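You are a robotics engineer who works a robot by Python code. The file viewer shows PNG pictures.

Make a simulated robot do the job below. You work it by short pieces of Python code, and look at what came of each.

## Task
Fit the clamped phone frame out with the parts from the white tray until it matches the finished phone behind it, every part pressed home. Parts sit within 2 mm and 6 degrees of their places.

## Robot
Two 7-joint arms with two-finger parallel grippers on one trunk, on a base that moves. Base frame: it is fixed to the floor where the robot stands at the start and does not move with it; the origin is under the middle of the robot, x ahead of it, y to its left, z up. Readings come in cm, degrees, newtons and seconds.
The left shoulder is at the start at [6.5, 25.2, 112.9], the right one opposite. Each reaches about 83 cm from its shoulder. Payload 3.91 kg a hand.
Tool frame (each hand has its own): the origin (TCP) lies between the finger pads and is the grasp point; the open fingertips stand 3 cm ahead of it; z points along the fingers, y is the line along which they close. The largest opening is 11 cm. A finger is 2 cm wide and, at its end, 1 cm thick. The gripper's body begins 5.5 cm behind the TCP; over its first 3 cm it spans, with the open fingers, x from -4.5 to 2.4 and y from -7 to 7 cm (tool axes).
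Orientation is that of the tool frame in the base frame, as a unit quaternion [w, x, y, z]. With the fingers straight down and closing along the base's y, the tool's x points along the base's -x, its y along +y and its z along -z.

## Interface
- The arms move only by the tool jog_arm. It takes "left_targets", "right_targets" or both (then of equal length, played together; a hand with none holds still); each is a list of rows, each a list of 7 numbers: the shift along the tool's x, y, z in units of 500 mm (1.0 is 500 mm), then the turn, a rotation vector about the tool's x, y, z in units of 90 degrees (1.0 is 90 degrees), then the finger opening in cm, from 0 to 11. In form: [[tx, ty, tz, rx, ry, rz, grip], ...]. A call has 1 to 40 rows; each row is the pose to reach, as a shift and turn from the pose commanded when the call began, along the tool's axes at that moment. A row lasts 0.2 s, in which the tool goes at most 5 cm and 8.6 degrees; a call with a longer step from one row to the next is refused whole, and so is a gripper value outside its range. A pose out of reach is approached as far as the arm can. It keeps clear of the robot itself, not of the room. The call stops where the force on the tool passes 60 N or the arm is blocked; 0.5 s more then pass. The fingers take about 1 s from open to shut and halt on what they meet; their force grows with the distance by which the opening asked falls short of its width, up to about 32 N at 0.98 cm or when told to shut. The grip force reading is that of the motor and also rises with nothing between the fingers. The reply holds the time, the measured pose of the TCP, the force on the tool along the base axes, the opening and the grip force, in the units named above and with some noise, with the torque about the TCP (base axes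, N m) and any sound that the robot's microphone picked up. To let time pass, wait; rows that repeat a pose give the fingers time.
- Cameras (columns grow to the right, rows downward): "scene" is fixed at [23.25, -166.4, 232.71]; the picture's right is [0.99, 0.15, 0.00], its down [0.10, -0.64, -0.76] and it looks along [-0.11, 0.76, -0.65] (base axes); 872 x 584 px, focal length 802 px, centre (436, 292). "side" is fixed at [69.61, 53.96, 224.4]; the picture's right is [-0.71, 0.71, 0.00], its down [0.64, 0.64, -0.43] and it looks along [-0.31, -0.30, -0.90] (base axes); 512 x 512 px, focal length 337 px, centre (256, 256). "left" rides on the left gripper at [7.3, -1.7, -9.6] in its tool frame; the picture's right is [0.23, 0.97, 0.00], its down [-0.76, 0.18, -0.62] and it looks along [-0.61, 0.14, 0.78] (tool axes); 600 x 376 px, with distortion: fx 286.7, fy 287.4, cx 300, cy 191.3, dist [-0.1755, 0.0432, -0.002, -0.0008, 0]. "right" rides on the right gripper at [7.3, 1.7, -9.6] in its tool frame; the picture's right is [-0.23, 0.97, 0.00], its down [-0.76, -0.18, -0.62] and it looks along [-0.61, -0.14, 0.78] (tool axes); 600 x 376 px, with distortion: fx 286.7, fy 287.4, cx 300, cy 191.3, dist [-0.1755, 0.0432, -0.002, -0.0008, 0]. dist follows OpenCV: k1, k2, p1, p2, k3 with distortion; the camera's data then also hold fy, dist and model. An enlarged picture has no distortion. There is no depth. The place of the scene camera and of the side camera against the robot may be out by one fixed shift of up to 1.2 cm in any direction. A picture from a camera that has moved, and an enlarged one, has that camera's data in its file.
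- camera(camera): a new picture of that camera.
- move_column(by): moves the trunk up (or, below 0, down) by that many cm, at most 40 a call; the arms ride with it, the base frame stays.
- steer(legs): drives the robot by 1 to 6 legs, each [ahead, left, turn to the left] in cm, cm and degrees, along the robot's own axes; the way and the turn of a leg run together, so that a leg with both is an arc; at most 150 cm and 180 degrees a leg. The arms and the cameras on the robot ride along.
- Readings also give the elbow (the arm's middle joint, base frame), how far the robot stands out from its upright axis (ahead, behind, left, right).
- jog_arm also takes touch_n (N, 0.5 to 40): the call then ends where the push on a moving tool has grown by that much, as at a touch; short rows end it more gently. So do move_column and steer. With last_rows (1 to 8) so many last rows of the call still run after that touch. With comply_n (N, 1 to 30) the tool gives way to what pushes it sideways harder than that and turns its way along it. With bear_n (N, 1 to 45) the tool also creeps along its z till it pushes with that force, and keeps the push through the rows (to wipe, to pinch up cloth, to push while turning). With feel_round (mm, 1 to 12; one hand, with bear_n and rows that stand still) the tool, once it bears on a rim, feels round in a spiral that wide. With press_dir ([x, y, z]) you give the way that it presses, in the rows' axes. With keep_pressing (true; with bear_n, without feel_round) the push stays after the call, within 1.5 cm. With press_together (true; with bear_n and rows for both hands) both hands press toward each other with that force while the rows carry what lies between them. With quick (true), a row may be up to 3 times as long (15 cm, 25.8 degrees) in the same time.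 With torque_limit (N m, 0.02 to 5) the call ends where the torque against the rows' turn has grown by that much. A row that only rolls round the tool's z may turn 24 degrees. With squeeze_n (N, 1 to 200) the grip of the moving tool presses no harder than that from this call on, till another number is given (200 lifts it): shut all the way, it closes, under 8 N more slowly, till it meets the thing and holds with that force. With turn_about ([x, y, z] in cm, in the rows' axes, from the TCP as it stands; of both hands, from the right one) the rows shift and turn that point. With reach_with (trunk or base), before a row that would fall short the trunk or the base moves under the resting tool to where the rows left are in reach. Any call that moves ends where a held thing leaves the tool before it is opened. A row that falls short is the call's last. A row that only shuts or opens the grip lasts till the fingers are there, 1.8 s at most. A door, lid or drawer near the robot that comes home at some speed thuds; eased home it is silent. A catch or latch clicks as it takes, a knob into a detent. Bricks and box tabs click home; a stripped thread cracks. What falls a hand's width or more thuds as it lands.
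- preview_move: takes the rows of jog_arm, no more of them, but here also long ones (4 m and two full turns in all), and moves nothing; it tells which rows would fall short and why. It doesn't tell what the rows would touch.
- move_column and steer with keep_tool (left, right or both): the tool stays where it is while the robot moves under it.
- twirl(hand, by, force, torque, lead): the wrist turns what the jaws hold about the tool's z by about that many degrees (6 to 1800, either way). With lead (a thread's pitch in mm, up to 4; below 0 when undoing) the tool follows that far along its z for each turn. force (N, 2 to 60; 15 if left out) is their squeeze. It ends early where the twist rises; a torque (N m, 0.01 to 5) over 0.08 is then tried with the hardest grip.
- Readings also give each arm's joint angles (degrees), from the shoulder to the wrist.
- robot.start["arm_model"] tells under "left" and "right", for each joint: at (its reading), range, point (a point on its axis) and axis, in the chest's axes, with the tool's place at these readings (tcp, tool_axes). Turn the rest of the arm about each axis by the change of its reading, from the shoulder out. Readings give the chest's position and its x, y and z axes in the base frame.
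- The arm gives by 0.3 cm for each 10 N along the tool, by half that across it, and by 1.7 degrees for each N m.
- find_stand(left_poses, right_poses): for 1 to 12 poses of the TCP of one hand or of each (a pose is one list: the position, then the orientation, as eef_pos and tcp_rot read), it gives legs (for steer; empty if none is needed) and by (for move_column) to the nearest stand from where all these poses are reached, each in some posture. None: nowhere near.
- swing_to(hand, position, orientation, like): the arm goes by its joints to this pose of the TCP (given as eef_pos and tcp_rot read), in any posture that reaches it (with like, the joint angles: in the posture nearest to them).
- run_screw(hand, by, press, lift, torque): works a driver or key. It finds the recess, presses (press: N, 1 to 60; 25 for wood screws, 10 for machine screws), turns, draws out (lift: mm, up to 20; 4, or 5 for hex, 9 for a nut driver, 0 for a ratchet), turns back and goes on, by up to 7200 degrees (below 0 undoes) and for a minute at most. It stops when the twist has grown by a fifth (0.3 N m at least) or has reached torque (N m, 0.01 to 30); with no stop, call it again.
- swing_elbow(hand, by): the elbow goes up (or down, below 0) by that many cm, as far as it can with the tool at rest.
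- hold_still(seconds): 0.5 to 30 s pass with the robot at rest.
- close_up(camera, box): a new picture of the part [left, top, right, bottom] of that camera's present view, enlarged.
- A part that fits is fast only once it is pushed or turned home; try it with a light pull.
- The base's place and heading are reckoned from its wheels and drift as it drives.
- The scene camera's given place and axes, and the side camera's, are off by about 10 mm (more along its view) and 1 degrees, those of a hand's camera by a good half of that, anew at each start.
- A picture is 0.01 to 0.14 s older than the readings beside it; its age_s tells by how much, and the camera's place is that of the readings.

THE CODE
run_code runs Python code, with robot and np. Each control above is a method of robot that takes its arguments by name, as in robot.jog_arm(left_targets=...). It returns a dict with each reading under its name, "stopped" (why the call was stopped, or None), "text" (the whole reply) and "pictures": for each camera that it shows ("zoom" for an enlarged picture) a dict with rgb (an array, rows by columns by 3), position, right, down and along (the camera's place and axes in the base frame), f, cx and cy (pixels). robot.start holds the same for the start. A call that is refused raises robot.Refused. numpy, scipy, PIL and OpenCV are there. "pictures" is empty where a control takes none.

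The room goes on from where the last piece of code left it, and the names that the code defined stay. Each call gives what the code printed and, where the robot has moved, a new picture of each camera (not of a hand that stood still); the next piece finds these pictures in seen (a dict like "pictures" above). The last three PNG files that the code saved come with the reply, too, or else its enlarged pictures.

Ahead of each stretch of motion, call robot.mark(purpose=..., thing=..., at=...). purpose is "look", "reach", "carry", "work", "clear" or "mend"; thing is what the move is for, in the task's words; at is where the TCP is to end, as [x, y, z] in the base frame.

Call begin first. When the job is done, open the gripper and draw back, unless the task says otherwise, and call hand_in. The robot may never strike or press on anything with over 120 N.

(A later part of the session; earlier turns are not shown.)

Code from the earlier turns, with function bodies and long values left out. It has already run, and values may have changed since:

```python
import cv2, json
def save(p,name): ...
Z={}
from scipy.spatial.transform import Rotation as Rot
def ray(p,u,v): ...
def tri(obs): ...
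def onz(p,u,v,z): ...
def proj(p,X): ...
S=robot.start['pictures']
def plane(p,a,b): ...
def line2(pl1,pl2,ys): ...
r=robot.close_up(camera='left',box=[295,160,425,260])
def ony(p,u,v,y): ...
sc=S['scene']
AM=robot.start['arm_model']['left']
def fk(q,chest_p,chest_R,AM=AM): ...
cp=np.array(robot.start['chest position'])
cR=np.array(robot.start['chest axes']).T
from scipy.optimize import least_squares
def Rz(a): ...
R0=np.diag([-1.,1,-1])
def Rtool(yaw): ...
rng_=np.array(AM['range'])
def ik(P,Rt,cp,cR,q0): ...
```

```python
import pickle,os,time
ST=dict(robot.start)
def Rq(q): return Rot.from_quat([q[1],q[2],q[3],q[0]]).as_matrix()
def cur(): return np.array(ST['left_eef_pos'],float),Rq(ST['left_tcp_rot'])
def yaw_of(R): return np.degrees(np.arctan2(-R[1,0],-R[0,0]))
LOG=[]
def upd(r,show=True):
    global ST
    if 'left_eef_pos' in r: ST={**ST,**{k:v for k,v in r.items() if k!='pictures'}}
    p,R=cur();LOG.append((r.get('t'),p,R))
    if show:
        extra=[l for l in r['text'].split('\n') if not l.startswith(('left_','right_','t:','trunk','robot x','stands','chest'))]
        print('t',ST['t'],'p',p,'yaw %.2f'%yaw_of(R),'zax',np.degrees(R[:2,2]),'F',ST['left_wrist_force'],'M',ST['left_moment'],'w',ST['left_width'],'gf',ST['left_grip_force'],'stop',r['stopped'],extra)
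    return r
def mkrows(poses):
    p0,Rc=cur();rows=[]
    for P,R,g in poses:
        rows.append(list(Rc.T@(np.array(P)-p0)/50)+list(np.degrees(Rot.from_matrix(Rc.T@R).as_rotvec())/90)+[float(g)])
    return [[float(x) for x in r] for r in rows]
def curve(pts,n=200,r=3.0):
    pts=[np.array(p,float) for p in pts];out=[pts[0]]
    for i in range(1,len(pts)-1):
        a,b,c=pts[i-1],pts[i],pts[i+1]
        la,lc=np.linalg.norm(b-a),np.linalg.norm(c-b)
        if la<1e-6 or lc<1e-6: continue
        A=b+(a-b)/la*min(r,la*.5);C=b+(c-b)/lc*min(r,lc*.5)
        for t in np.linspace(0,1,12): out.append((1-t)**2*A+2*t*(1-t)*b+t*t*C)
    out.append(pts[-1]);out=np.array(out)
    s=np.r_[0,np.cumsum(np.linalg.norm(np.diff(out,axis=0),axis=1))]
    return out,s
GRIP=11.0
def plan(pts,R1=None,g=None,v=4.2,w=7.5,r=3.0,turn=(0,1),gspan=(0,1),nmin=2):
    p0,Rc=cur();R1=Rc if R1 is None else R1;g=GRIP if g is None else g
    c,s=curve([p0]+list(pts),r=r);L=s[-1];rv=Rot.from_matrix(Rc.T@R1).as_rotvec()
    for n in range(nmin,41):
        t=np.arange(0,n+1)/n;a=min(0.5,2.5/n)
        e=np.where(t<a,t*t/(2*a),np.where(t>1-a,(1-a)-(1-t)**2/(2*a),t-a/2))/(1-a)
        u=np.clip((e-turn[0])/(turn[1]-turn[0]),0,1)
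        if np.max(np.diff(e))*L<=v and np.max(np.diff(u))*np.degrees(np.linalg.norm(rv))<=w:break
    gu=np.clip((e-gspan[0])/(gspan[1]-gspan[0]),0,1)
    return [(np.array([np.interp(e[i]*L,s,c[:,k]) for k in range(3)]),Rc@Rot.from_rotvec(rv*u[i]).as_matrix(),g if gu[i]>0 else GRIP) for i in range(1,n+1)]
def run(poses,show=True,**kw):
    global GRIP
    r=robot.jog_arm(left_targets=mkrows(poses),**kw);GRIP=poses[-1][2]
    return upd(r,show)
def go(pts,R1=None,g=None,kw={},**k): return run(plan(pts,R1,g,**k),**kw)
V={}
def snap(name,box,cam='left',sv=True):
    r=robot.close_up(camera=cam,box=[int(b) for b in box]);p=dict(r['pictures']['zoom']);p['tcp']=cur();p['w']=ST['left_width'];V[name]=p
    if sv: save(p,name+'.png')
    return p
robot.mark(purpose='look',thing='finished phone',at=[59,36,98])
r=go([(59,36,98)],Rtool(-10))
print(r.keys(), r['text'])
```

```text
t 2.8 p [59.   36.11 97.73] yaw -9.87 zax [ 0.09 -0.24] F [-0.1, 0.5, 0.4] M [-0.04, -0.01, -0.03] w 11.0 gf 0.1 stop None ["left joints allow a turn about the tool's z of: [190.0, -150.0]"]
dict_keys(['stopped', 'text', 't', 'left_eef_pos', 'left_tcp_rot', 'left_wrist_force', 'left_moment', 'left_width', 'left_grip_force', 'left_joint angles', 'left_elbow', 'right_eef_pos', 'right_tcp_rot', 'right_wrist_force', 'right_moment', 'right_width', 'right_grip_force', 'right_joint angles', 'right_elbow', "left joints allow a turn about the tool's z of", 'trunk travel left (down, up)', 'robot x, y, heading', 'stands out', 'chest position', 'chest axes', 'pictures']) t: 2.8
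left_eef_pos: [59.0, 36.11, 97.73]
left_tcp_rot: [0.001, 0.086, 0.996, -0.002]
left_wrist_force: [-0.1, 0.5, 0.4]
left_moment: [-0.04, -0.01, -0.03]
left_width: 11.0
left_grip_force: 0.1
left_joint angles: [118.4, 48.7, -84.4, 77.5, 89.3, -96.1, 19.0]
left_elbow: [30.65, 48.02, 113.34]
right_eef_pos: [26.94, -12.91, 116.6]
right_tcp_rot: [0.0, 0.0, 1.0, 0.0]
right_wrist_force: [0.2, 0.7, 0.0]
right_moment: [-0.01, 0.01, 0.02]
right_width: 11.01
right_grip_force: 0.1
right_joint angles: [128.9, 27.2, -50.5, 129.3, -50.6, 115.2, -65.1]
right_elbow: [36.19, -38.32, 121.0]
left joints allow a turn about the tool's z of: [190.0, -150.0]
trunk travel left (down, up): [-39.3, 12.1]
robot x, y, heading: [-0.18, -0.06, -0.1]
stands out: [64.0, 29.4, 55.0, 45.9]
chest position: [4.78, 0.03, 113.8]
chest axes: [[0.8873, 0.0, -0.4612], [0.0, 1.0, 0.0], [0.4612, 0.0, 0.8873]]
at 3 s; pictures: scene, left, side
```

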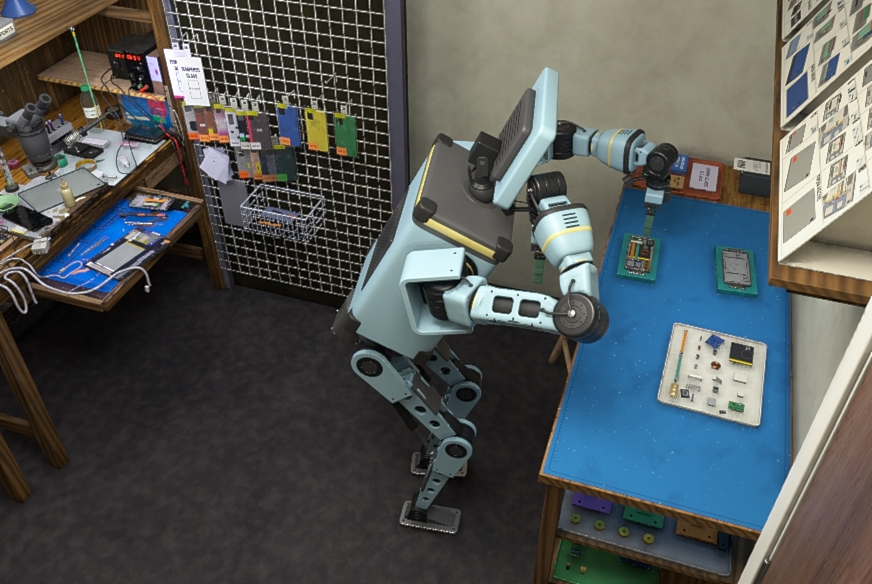

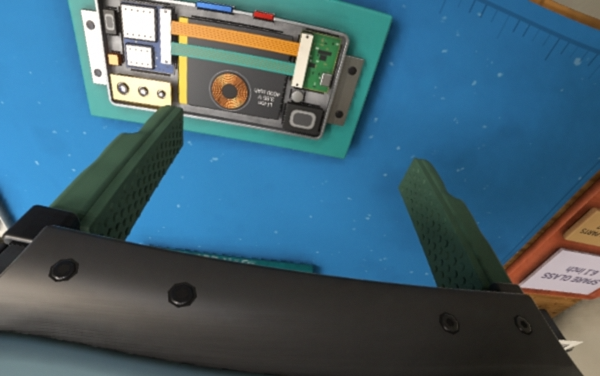

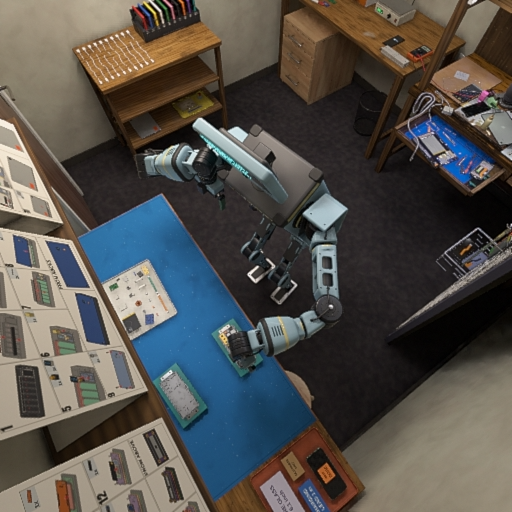

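```python
FM=1720.
def mosaic(name,box,cam='left',tw=100,th=63,ov=0.86):
    l,t,rr,b=box;tiles=[]
    nx=max(1,int(np.ceil((rr-l-tw)/(tw*ov)))+1);ny=max(1,int(np.ceil((b-t-th)/(th*ov)))+1)
    for y in np.linspace(t,max(t,b-th),ny):
        for x in np.linspace(l,max(l,rr-tw),nx):
            tiles.append(robot.close_up(camera=cam,box=[int(x),int(y),int(x)+tw,int(y)+th])['pictures']['zoom'])
    ext=np.array([[(-p['cx'])/p['f'],(-p['cy'])/p['f'],(p['rgb'].shape[1]-p['cx'])/p['f'],(p['rgb'].shape[0]-p['cy'])/p['f']] for p in tiles])
    x0,y0=ext[:,:2].min(0);x1,y1=ext[:,2:].max(0)
    W,H=int((x1-x0)*FM),int((y1-y0)*FM);cx,cy=-x0*FM,-y0*FM
    acc=np.zeros((H,W,3),np.float32);wt=np.zeros((H,W),np.float32)
    for p in tiles:
        s=FM/p['f'];M=np.array([[s,0,cx-s*p['cx']+0.5*(s-1)],[0,s,cy-s*p['cy']+0.5*(s-1)]])
        h,w=p['rgb'].shape[:2];yy,xx=np.mgrid[:h,:w];m=np.minimum(np.minimum(xx,w-1-xx),np.minimum(yy,h-1-yy)).astype(np.float32)
        ww=cv2.warpAffine(m,M,(W,H))**2;acc+=cv2.warpAffine(p['rgb'],M,(W,H),flags=cv2.INTER_CUBIC,borderMode=cv2.BORDER_REPLICATE).astype(np.float32)*ww[...,None];wt+=ww
    out={k:np.mean([np.array(p[k],float) for p in tiles],0) for k in ('position','right','down','along')}
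    out.update(f=FM,cx=cx-0.5,cy=cy-0.5,rgb=(acc/np.maximum(wt,1e-6)[...,None]).clip(0,255).astype(np.uint8),tcp=cur(),w=ST['left_width'],spread=np.ptp([p['position'] for p in tiles],axis=0))
    V[name]=out
    return out
t0=time.time()
m=mosaic('fin1',[75,0,375,150]);print(time.time()-t0,m['rgb'].shape,m['spread'],[np.round(m[k],5).tolist() for k in('position','right','down','along')])
save(m,'fin1.png')
```

```text
9.60283088684082 (1116, 2165, 3) [0. 0. 0.] [[51.6, 35.63, 107.48], [-0.0582, 0.9983, -0.0025], [0.7803, 0.047, 0.6237], [0.6226, 0.0343, -0.7817]]
at 3 s; pictures: none, as the robot has not moved
```

View /workdir/runs/start0/fin1.png

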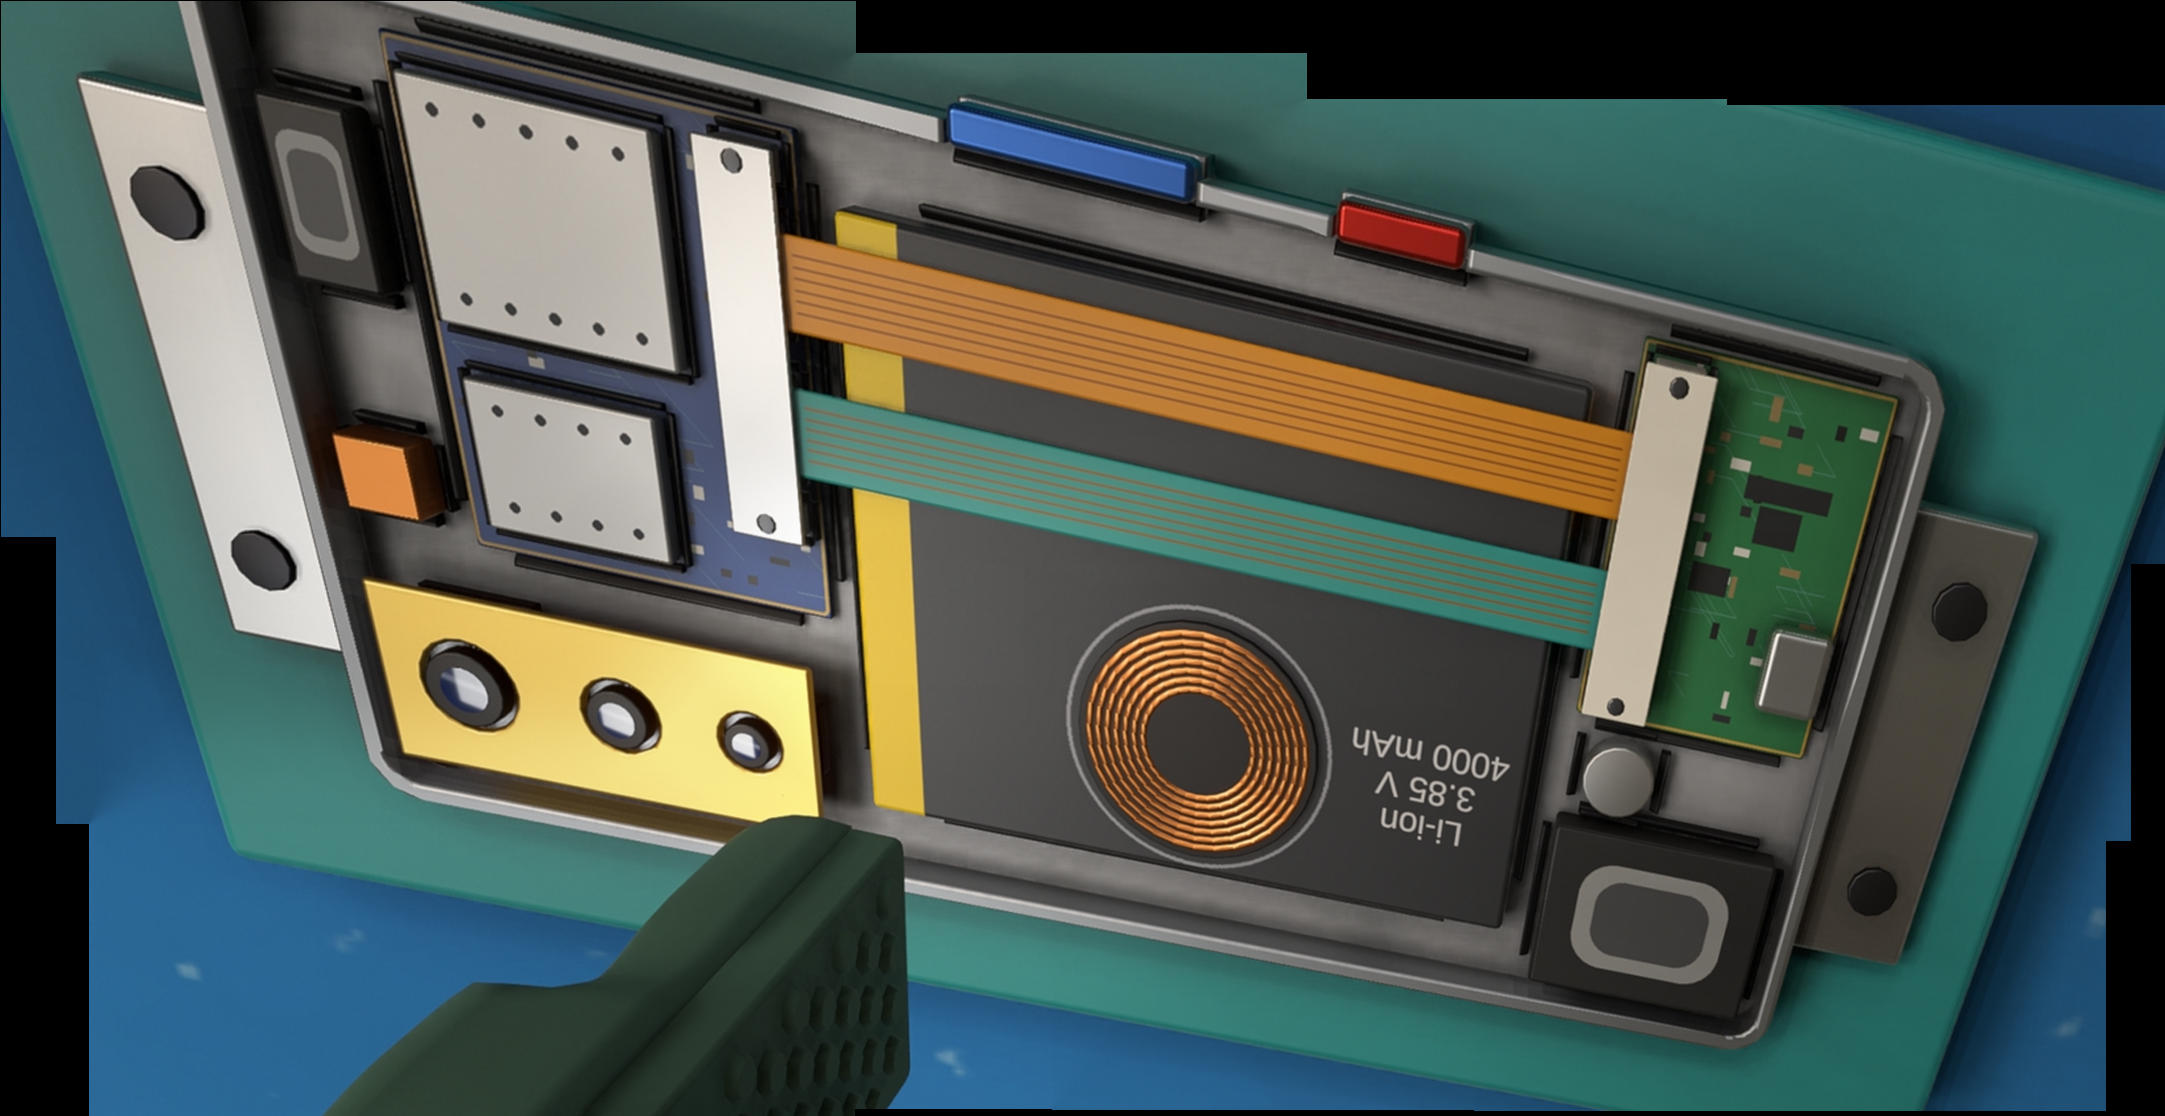

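```python
robot.mark(purpose='look',thing='finished phone',at=[56,25,97])
r=go([(56,25,97)],Rtool(-10))
m=mosaic('fin2',[215,0,505,195]);save(m,'fin2.png');print(m['rgb'].shape)
```

```text
t 4.2 p [55.9  24.99 97.12] yaw -10.33 zax [-0.23  0.02] F [-0.2, 0.8, 0.7] M [-0.01, -0.01, 0.01] w 11.0 gf 0.1 stop None ["left joints allow a turn about the tool's z of: [210.0, -130.0]"]
(1394, 2090, 3)
at 4 s; pictures: scene, left, side
```

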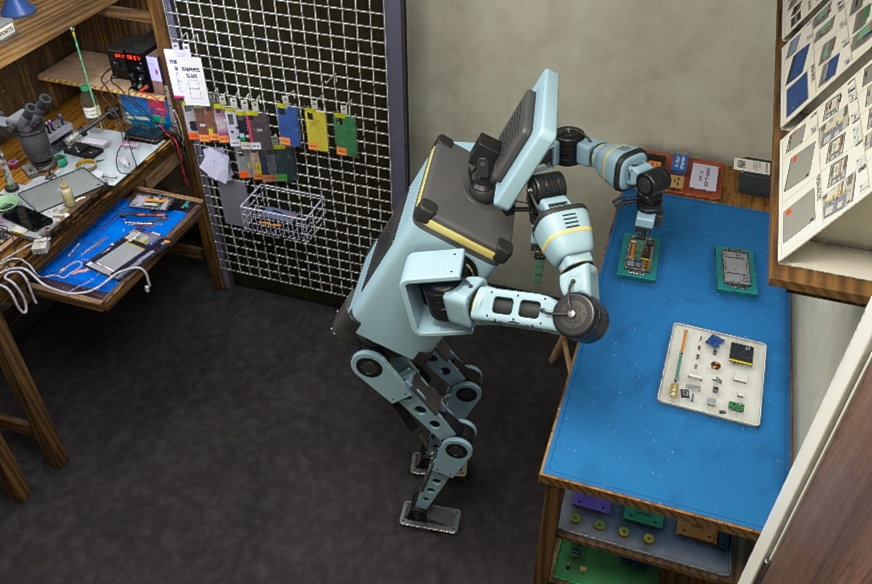

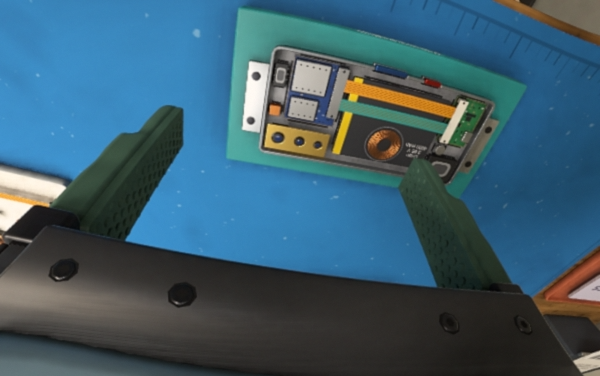

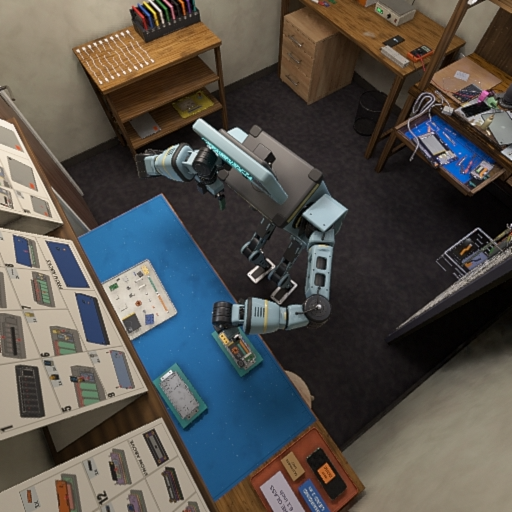

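View /workdir/runs/start0/fin2.png

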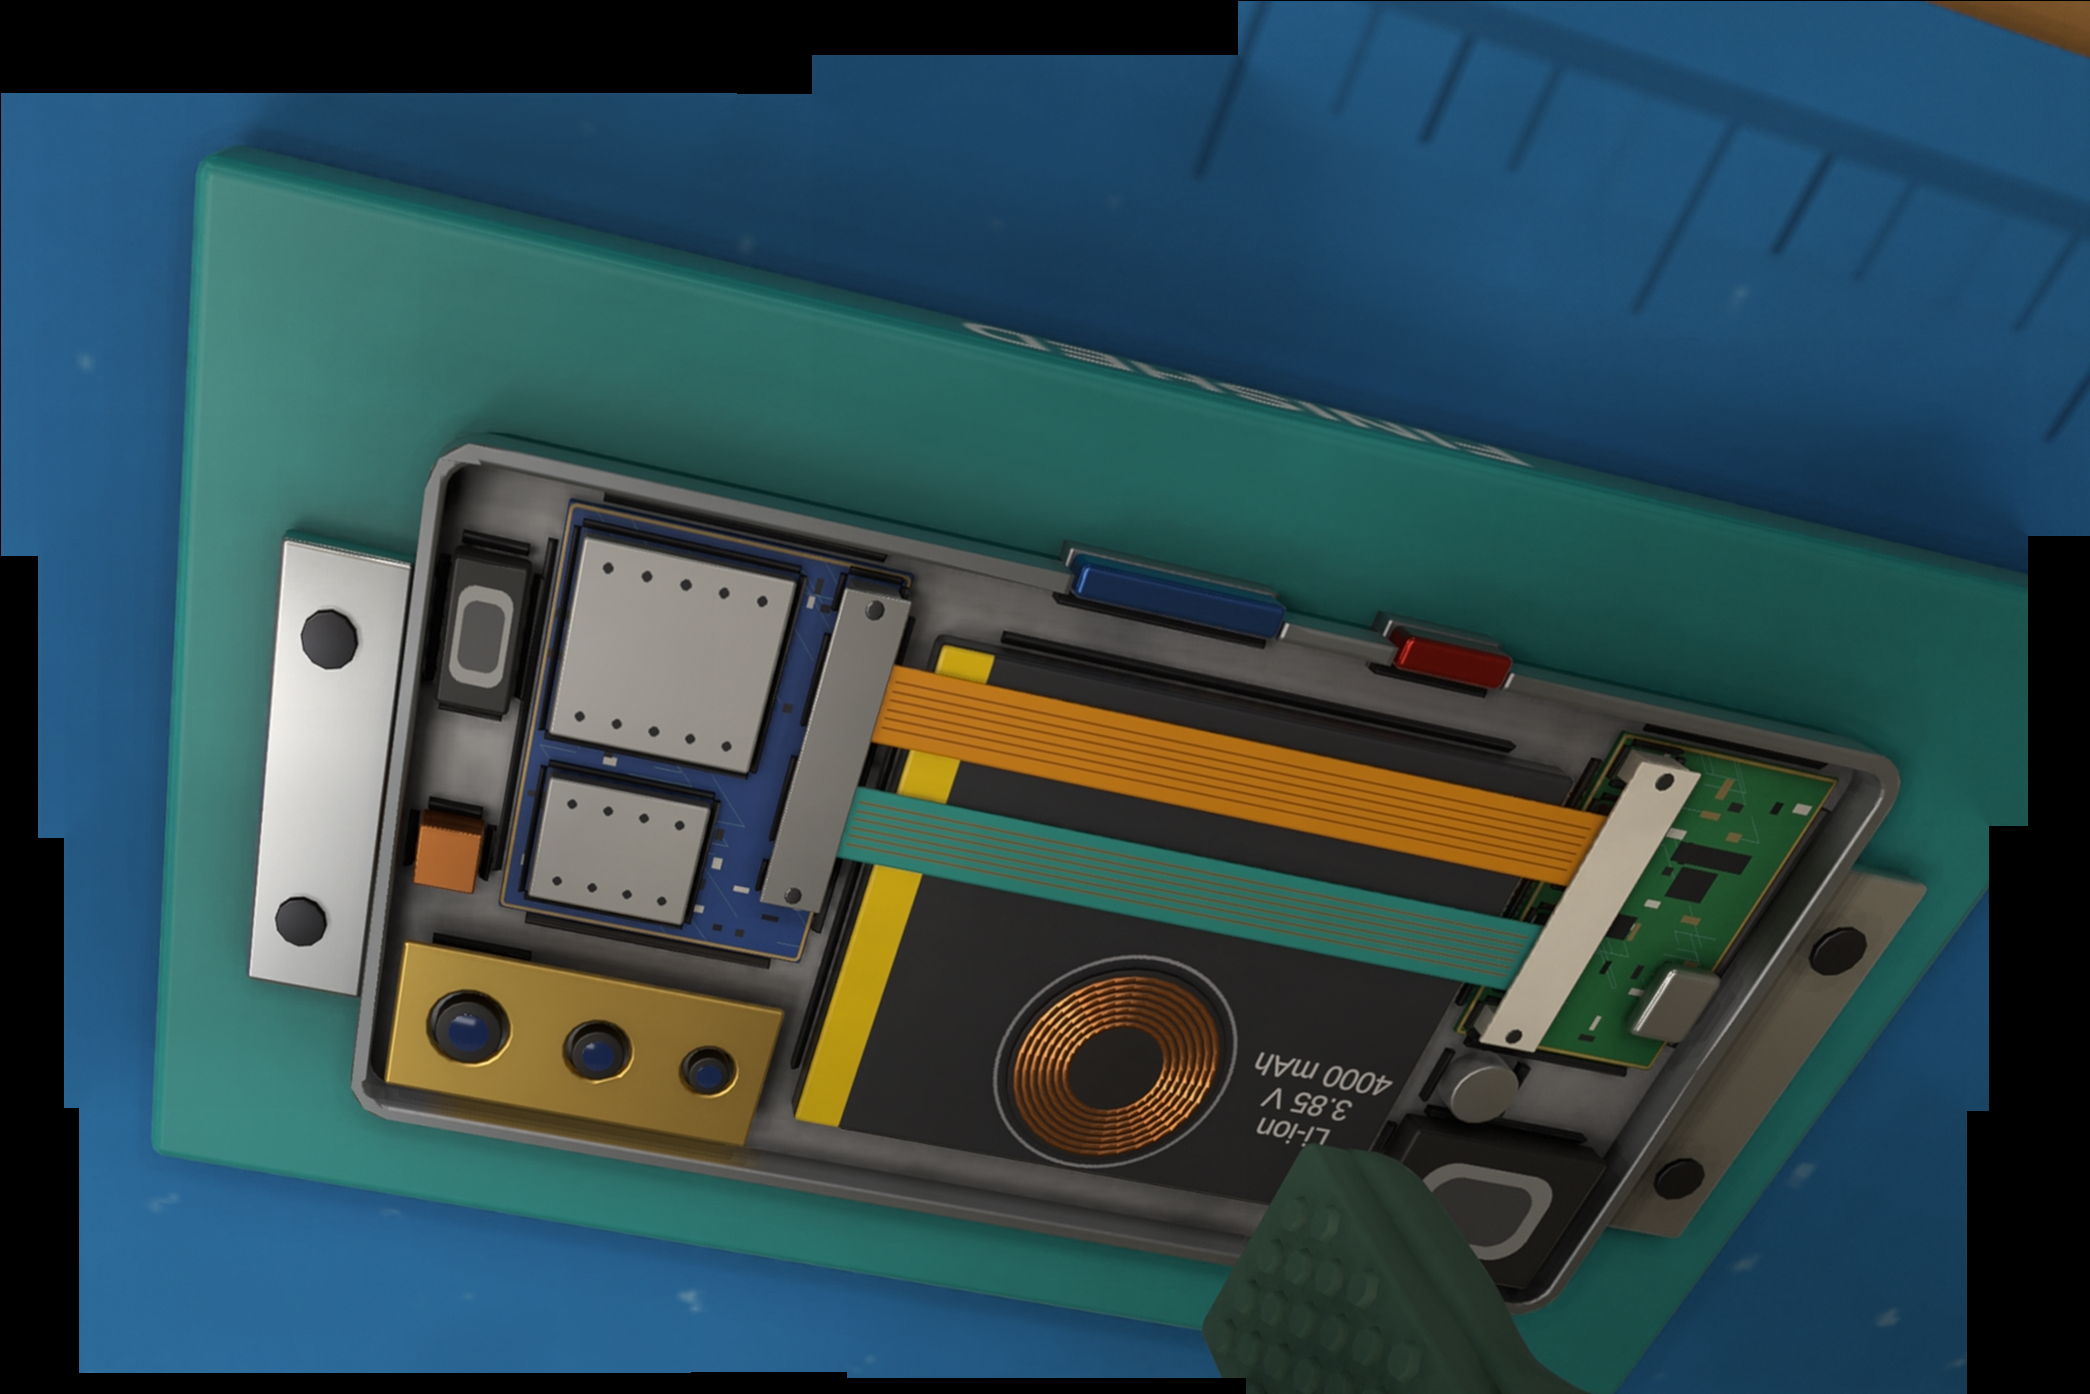

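```python
FP={'scr1':((167,203),(329,639)),'scr2':((264,560),(301,921)),'scr3':((1959,611),(1838,951)),'scr4':((1872,891),(1679,1179)),
'clampA1':((79,80),(284,541)),'clampA2':((235,630),(249,975)),'clampB1':((2036,537),(1925,887)),'clampB2':((1897,963),(1677,1237)),
'shL_d1':((431,108),(608,568)),'shL_d5':((618,154),(762,601)),'shL_d6':((466,299),(579,716)),'shL_d10':((642,339),(726,746)),
'shL_c1':((395,70),(584,538)),'shL_c2':((648,130),(796,582)),'shL_c3':((677,373),(750,772)),'shL_c4':((440,319),(549,732)),
'shS_d1':((497,411),(572,804)),'shS_d4':((625,439),(680,825)),'shS_d5':((514,507),(557,881)),'shS_d8':((639,534),(662,901)),
'shS_c1':((463,378),(549,778)),'shS_c2':((653,419),(711,810)),'shS_c3':((672,564),(683,925)),'shS_c4':((490,526),(527,895)),
'brM_d1':((731,160),(875,610)),'brM_d2':((766,523),(793,895)),'brM_c1':((691,134),(846,589)),'brM_c2':((770,151),(910,602)),'brM_c3':((801,545),(819,913)),'brM_c4':((733,531),(761,901)),
'brS_d1':((1679,388),(1665,782)),'brS_d2':((1615,706),(1513,1036)),'brS_c1':((1649,363),(1645,762)),'brS_c2':((1718,378),(1700,774)),'brS_c3':((1644,725),(1535,1051)),'brS_c4':((1583,712),(1482,1041)),
'mb1':((380,31),(570,501)),'mb3':((832,616),(799,961)),'mb4':((479,544),(500,904)),
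'sb1':((1646,339),(1622,734)),'sb2':((1899,400),(1838,779)),'sb3':((1803,757),(1648,1068)),'sb4':((1578,708),(1458,1031)),
'gold1':((364,580),(406,942)),'gold2':((808,671),(783,1011)),'gold4':((403,754),(385,1080)),
'bat_y1':((836,212),(941,646)),'bat_y2':((896,225),(994,656)),'bat_y3':((925,815),(838,1126)),'bat_y4':((875,804),(796,1118)),
'coil':((1198,743),(1115,1067)),'ring':((1199,736),(1115,1060)),'motor':((1617,781),(1484,1093)),
'or1':((333,431),(419,824)),'or2':((404,446),(481,835)),'or3':((419,519),(473,892)),'or4':((349,505),(414,882)),
'ear':((315,194),(480,637)),'spk':((1649,925),(1482,1211)),'spk2':((1774,855),(1605,1168)),
'red':((1400,226),(1457,668)),'blue':((1069,142),(1182,601)),'usb':((1795,677),(1678,1007)),
'lensL':((464,683),(467,1033)),'lensM':((617,718),(597,1055)),'lensS':((747,745),(708,1075)),
'wall_n1':((941,121),(1062,573)),'wall_n2':((1472,252),(1512,676)),
'rib_b1':((922,206),(1003,633)),'rib_b2':((1529,351),(1515,742)),
}
F3={}
for k,(a,b) in FP.items():
    x,e=tri([(V['fin1'],*a),(V['fin2'],*b)]);F3[k]=x
    F3[k+'_e']=e[0]
c=np.mean([F3['scr%d'%i] for i in (1,2,3,4)],0);ey=(F3['scr3']+F3['scr4']-F3['scr1']-F3['scr2']);ey/=np.linalg.norm(ey);ex=(F3['scr2']+F3['scr4']-F3['scr1']-F3['scr3']);ex-=ey*(ex@ey);ex/=np.linalg.norm(ex)
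print(c,ex.round(4).tolist(),ey.round(4).tolist())
ex=np.cross(ey,[0,0,1]);ex/=np.linalg.norm(ex);ez=np.cross(ex,ey)
for k in FP: print(k,np.array([ex,ey,ez])@(F3[k]-c),'e%.3f'%F3[k+'_e'])
m=mosaic('fgR11',[100,85,200,190]);save(m,'fgR11.png')
m=mosaic('fgL11',[385,145,485,250]);save(m,'fgL11.png')
```

```text
[56.87 30.41 88.09] [0.9889, -0.1484, -0.0018] [0.1484, 0.9889, 0.0022]
scr1 [-1.6  -8.83  0.01] e0.030
scr2 [ 1.6  -8.82 -0.01] e0.029
scr3 [-1.61  8.82 -0.01] e0.027
scr4 [1.61 8.83 0.01] e0.027
clampA1 [-2.44 -9.38 -0.08] e0.033
clampA2 [ 2.45 -9.37 -0.08] e0.038
clampB1 [-2.46  9.41 -0.14] e0.038
clampB2 [ 2.48  9.42 -0.1 ] e0.024
shL_d1 [-2.92 -6.12  0.21] e0.025
shL_d5 [-2.91 -4.52  0.2 ] e0.031
shL_d6 [-1.41 -6.13  0.2 ] e0.029
shL_d10 [-1.41 -4.52  0.2 ] e0.031
shL_c1 [-3.13 -6.41  0.15] e0.022
shL_c2 [-3.16 -4.23  0.19] e0.031
shL_c3 [-1.19 -4.2   0.24] e0.039
shL_c4 [-1.18 -6.41  0.2 ] e0.029
shS_d1 [-0.45 -6.02  0.2 ] e0.031
shS_d4 [-0.46 -4.81  0.21] e0.034
shS_d5 [ 0.44 -6.02  0.21] e0.027
shS_d8 [ 0.45 -4.81  0.2 ] e0.030
shS_c1 [-0.68 -6.32  0.16] e0.027
shS_c2 [-0.7  -4.51  0.2 ] e0.027
shS_c3 [ 0.68 -4.51  0.21] e0.030
shS_c4 [ 0.7  -6.32  0.16] e0.031
brM_d1 [-3.11 -3.41  0.43] e0.030
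brM_d2 [-0.01 -3.41  0.43] e0.032
brM_c1 [-3.24 -3.75  0.41] e0.033
brM_c2 [-3.25 -3.08  0.38] e0.028
brM_c3 [ 0.13 -3.07  0.45] e0.030
brM_c4 [ 0.13 -3.75  0.43] e0.036
brS_d1 [-3.11  5.41  0.42] e0.029
brS_d2 [-0.    5.4   0.41] e0.030
brS_c1 [-3.26  5.08  0.42] e0.032
brS_c2 [-3.25  5.76  0.37] e0.023
brS_c3 [0.13 5.75 0.42] e0.032
brS_c4 [0.13 5.08 0.41] e0.031
mb1 [-3.38 -6.61 -0.08] e0.031
mb3 [ 0.97 -3.02 -0.08] e0.029
mb4 [ 0.98 -6.6  -0.07] e0.040
sb1 [-3.37  5.02 -0.13] e0.025
sb2 [-3.38  7.62 -0.11] e0.036
sb3 [ 0.29  7.63 -0.13] e0.028
sb4 [ 0.25  5.03 -0.05] e0.028
gold1 [ 1.44 -7.59  0.38] e0.035
gold2 [ 1.43 -3.14  0.38] e0.041
gold4 [ 3.28 -7.61  0.38] e0.045
bat_y1 [-2.86 -2.59  0.21] e0.026
bat_y2 [-2.88 -2.04  0.25] e0.029
bat_y3 [ 2.87 -2.02  0.25] e0.032
bat_y4 [ 2.85 -2.57  0.26] e0.029
coil [1.37 0.99 0.33] e0.032
ring [1.31 0.98 0.26] e0.034
motor [0.87 5.6  0.2 ] e0.033
or1 [ 0.07 -7.63  0.26] e0.020
or2 [ 0.05 -6.94  0.3 ] e0.026
or3 [ 0.72 -6.93  0.32] e0.035
or4 [ 0.72 -7.59  0.33] e0.031
ear [-2.02 -7.28  0.28] e0.026
spk [2.36 6.3  0.43] e0.050
spk2 [1.38 7.51 0.36] e0.061
red [-3.82  2.59  0.5 ] e0.021
blue [-3.85 -0.41  0.44] e0.006
usb [-0.64  7.26  0.19] e0.036
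lensL [ 2.33 -6.73  0.51] e0.009
lensM [ 2.35 -5.17  0.49] e0.021
lensS [ 2.35 -3.82  0.5 ] e0.027
wall_n1 [-3.77 -1.62  0.18] e0.028
wall_n2 [-3.78  3.27  0.35] e0.024
rib_b1 [-3.02 -1.92 -0.13] e0.030
rib_b2 [-3.05  3.91 -0.1 ] e0.041
at 4 s; pictures: fgR11.png, fgL11.png
```

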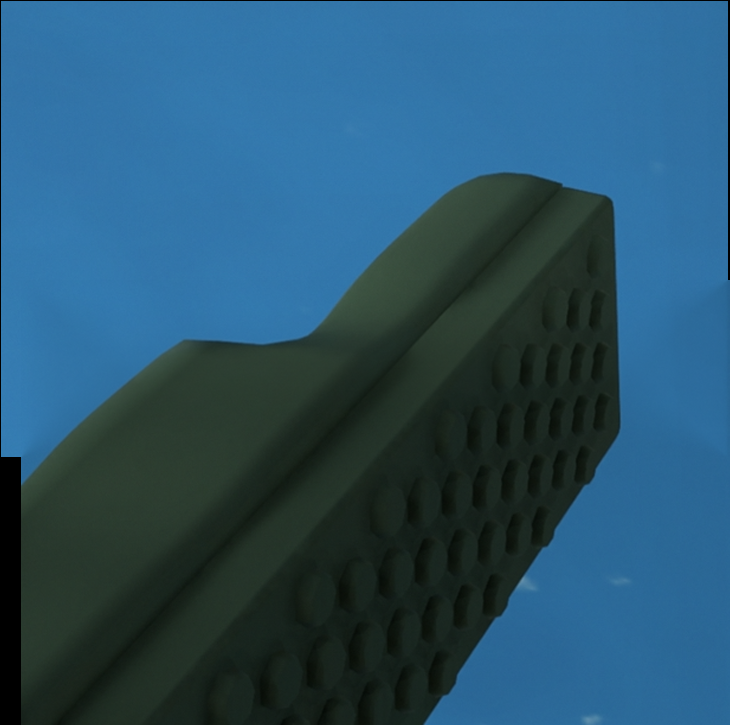

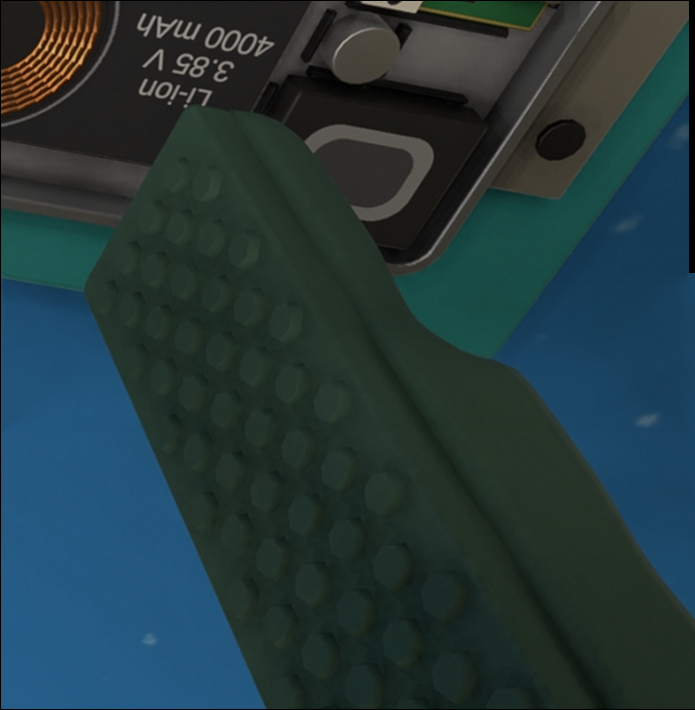

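```python
FIN={k:np.array([ex,ey,ez])@(F3[k]-c) for k in FP}
robot.mark(purpose='reach',thing='parts in the white tray',at=[78.6,-11.4,97])
r=upd(robot.steer(legs=[[18.4,-0.2,-30]]));print(r['text'])
```

```text
t 6.4 p [ 78.09 -11.17  97.08] yaw -40.35 zax [-0.18  0.19] F [0.8, -0.2, -0.8] M [-0.01, 0.0, -0.02] w 11.0 gf 0.0 stop None []
t: 6.4
left_eef_pos: [78.09, -11.17, 97.08]
left_tcp_rot: [-0.002, 0.345, 0.939, 0.001]
left_wrist_force: [0.8, -0.2, -0.8]
left_moment: [-0.01, 0.0, -0.02]
left_width: 11.0
left_grip_force: 0.0
left_joint angles: [118.5, 42.4, -85.1, 89.9, 90.7, -95.6, 37.3]
left_elbow: [68.67, 17.97, 113.25]
right_eef_pos: [34.05, -29.46, 116.56]
right_tcp_rot: [-0.001, 0.259, 0.966, 0.0]
right_wrist_force: [0.1, -0.1, 0.2]
right_moment: [0.03, 0.01, -0.05]
right_width: 11.01
right_grip_force: 0.0
right_joint angles: [129.5, 27.1, -50.3, 128.9, -50.2, 115.4, -65.0]
right_elbow: [29.49, -55.76, 120.86]
trunk travel left (down, up): [-39.0, 12.4]
robot x, y, heading: [16.72, -4.85, -29.9]
stands out: [61.3, 29.4, 52.5, 45.8]
chest position: [21.34, -7.26, 113.53]
chest axes: [[0.7666, -0.442, -0.4657], [0.4995, 0.8663, 0.0001], [0.4034, -0.2327, 0.8849]]
at 6 s; pictures: scene, right, left, side
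```

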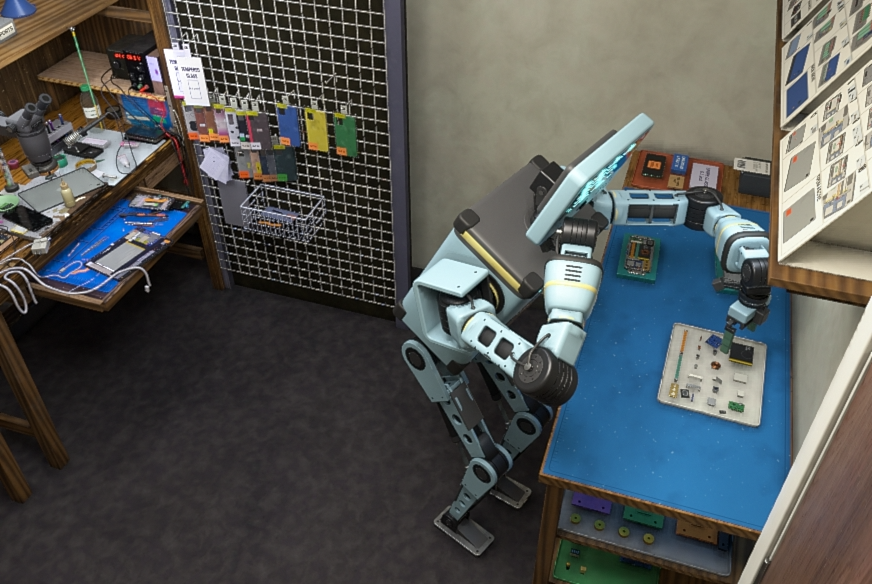

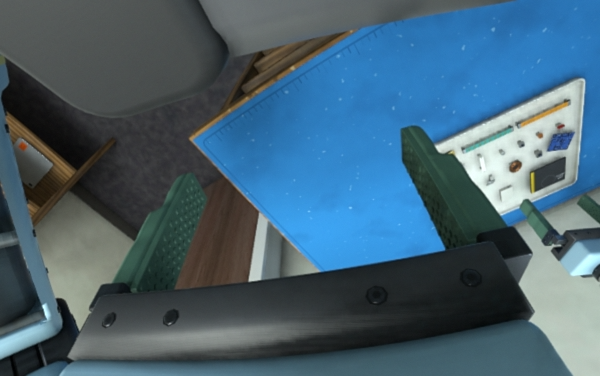

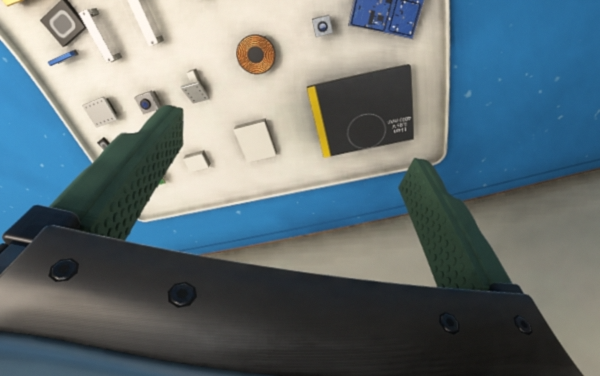

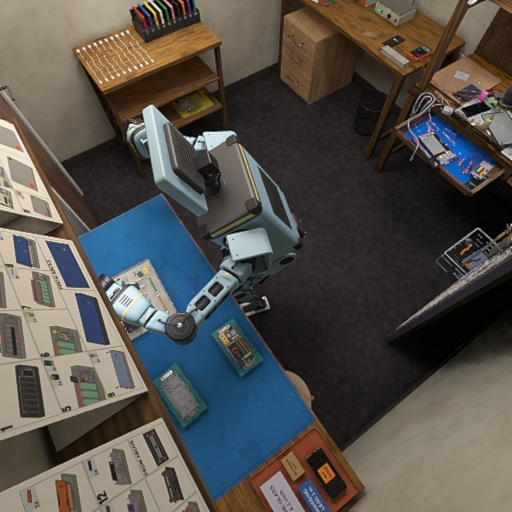

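```python
m=mosaic('tr1',[20,0,440,190]);save(m,'tr1.png');print(m['rgb'].shape)
```

```text
(1410, 3030, 3)
at 6 s; pictures: none, as the robot has not moved
```

View /workdir/runs/start0/tr1.png

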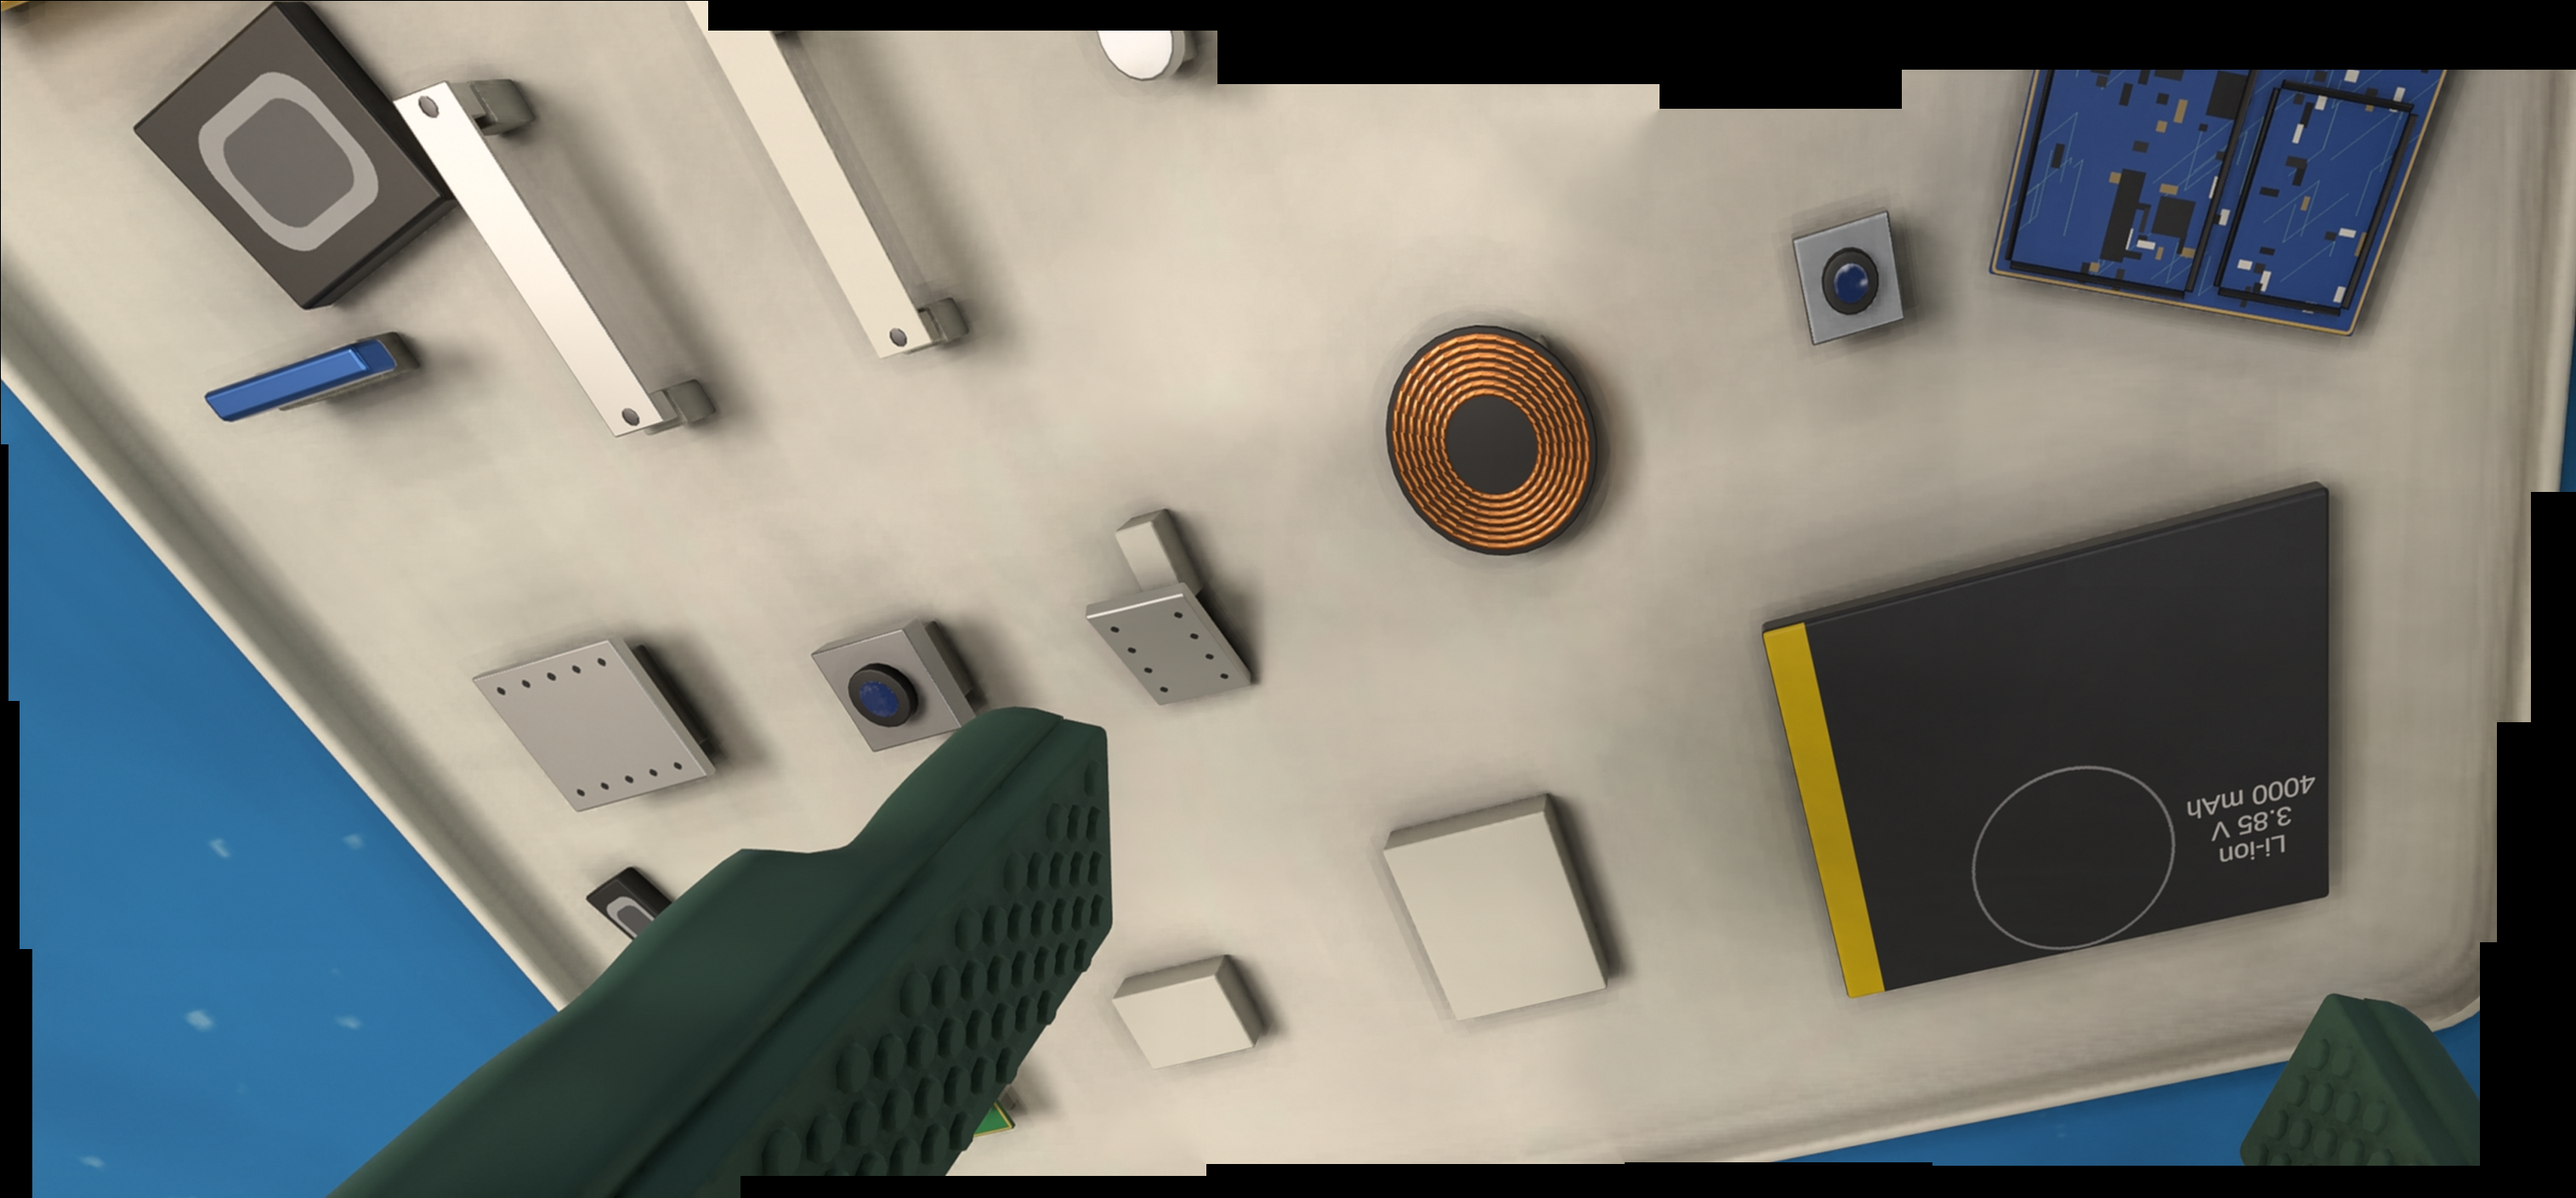

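```python
s=3030/2576
for nm,uv in [('mbA',(1990,272)),('mbB',(2352,336)),('coil',(1492,445)),('midcam',(1848,278)),('bat1',(1763,633)),('bat2',(2328,490)),('bat3',(2328,897)),('bat4',(1849,998))]:
    print(nm,[onz(V['tr1'],uv[0]*s,uv[1]*s,z) for z in (86.5,87,87.5)])
print([onz(Z['t1'],*uv,85.7) for uv in [(675,222),(816,295),(720,396),(577,320)]])
print(tri([(Z['t1'],675,222),(Z['sc'],332,398)]),tri([(Z['t1'],816,295),(Z['sc'],286,405)]),tri([(Z['t1'],720,396),(Z['sc'],285,350)]),tri([(Z['t1'],577,320),(Z['sc'],330,342)]))
# nominal camera in tool frame
def camR(p): return np.array([p['right'],p['down'],p['along']]).T
for n in ['fin1','fin2','tr1']:
    p=V[n];P,R=p['tcp'];print((R.T@(p['position']-P)).round(3).tolist(),(R.T@camR(p)).T.round(4).tolist())
p=V['fgR11'];P,R=p['tcp']
for n,y in (('fgR11',-5.5),('fgL11',5.5)):
    print(n,[proj(V[n],P+R@np.array([x,y,3])) for x in (1,-1)])
```

```text
mbA [array([75.04, -6.2 , 86.5 ]), array([74.95, -6.24, 87.  ]), array([74.86, -6.28, 87.5 ])]
mbB [array([77.67, -2.52, 86.5 ]), array([77.52, -2.65, 87.  ]), array([77.36, -2.79, 87.5 ])]
coil [array([ 73.93, -12.47,  86.5 ]), array([ 73.87, -12.36,  87.  ]), array([ 73.81, -12.25,  87.5 ])]
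midcam [array([74.32, -7.72, 86.5 ]), array([74.25, -7.72, 87.  ]), array([74.18, -7.73, 87.5 ])]
bat1 [array([ 77.6 , -10.46,  86.5 ]), array([ 77.45, -10.4 ,  87.  ]), array([ 77.3 , -10.34,  87.5 ])]
bat2 [array([79.29, -3.18, 86.5 ]), array([79.1 , -3.29, 87.  ]), array([78.9 , -3.41, 87.5 ])]
bat3 [array([85.16, -4.51, 86.5 ]), array([84.82, -4.6 , 87.  ]), array([84.48, -4.68, 87.5 ])]
bat4 [array([ 83.45, -11.8 ,  86.5 ]), array([ 83.16, -11.7 ,  87.  ]), array([ 82.86, -11.61,  87.5 ])]
[array([73.43, -0.47, 85.7 ]), array([76.34, -2.49, 85.7 ]), array([73.79, -6.2 , 85.7 ]), array([70.86, -4.14, 85.7 ])]
(array([74.11, -0.56, 85.74]), [0.6839298319915345, 0.6839298319915431]) (array([76.98, -2.62, 85.79]), [0.6555338330550112, 0.6555338330550222]) (array([74.43, -6.22, 85.68]), [0.6223748235300645, 0.6223748235300546]) (array([71.52, -4.22, 85.72]), [0.6565708509162648, 0.6565708509162734])
[7.185, -1.779, -9.76] [[0.2285, 0.9735, -0.0017], [-0.7622, 0.1777, -0.6226], [-0.6057, 0.1435, 0.7826]]
[7.257, -1.837, -9.601] [[0.2286, 0.9736, 0.0007], [-0.7606, 0.1791, -0.624], [-0.6076, 0.1422, 0.7814]]
[7.22, -1.802, -9.589] [[0.2288, 0.9734, 0.0], [-0.7609, 0.1789, -0.6238], [-0.6072, 0.1428, 0.7817]]
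fgR11 [array([689.23, 223.25]), array([689.77, 447.43])]
fgL11 [array([151.04, 100.84]), array([ 50.43, 281.35])]
at 6 s; pictures: none, as the robot has not moved
```

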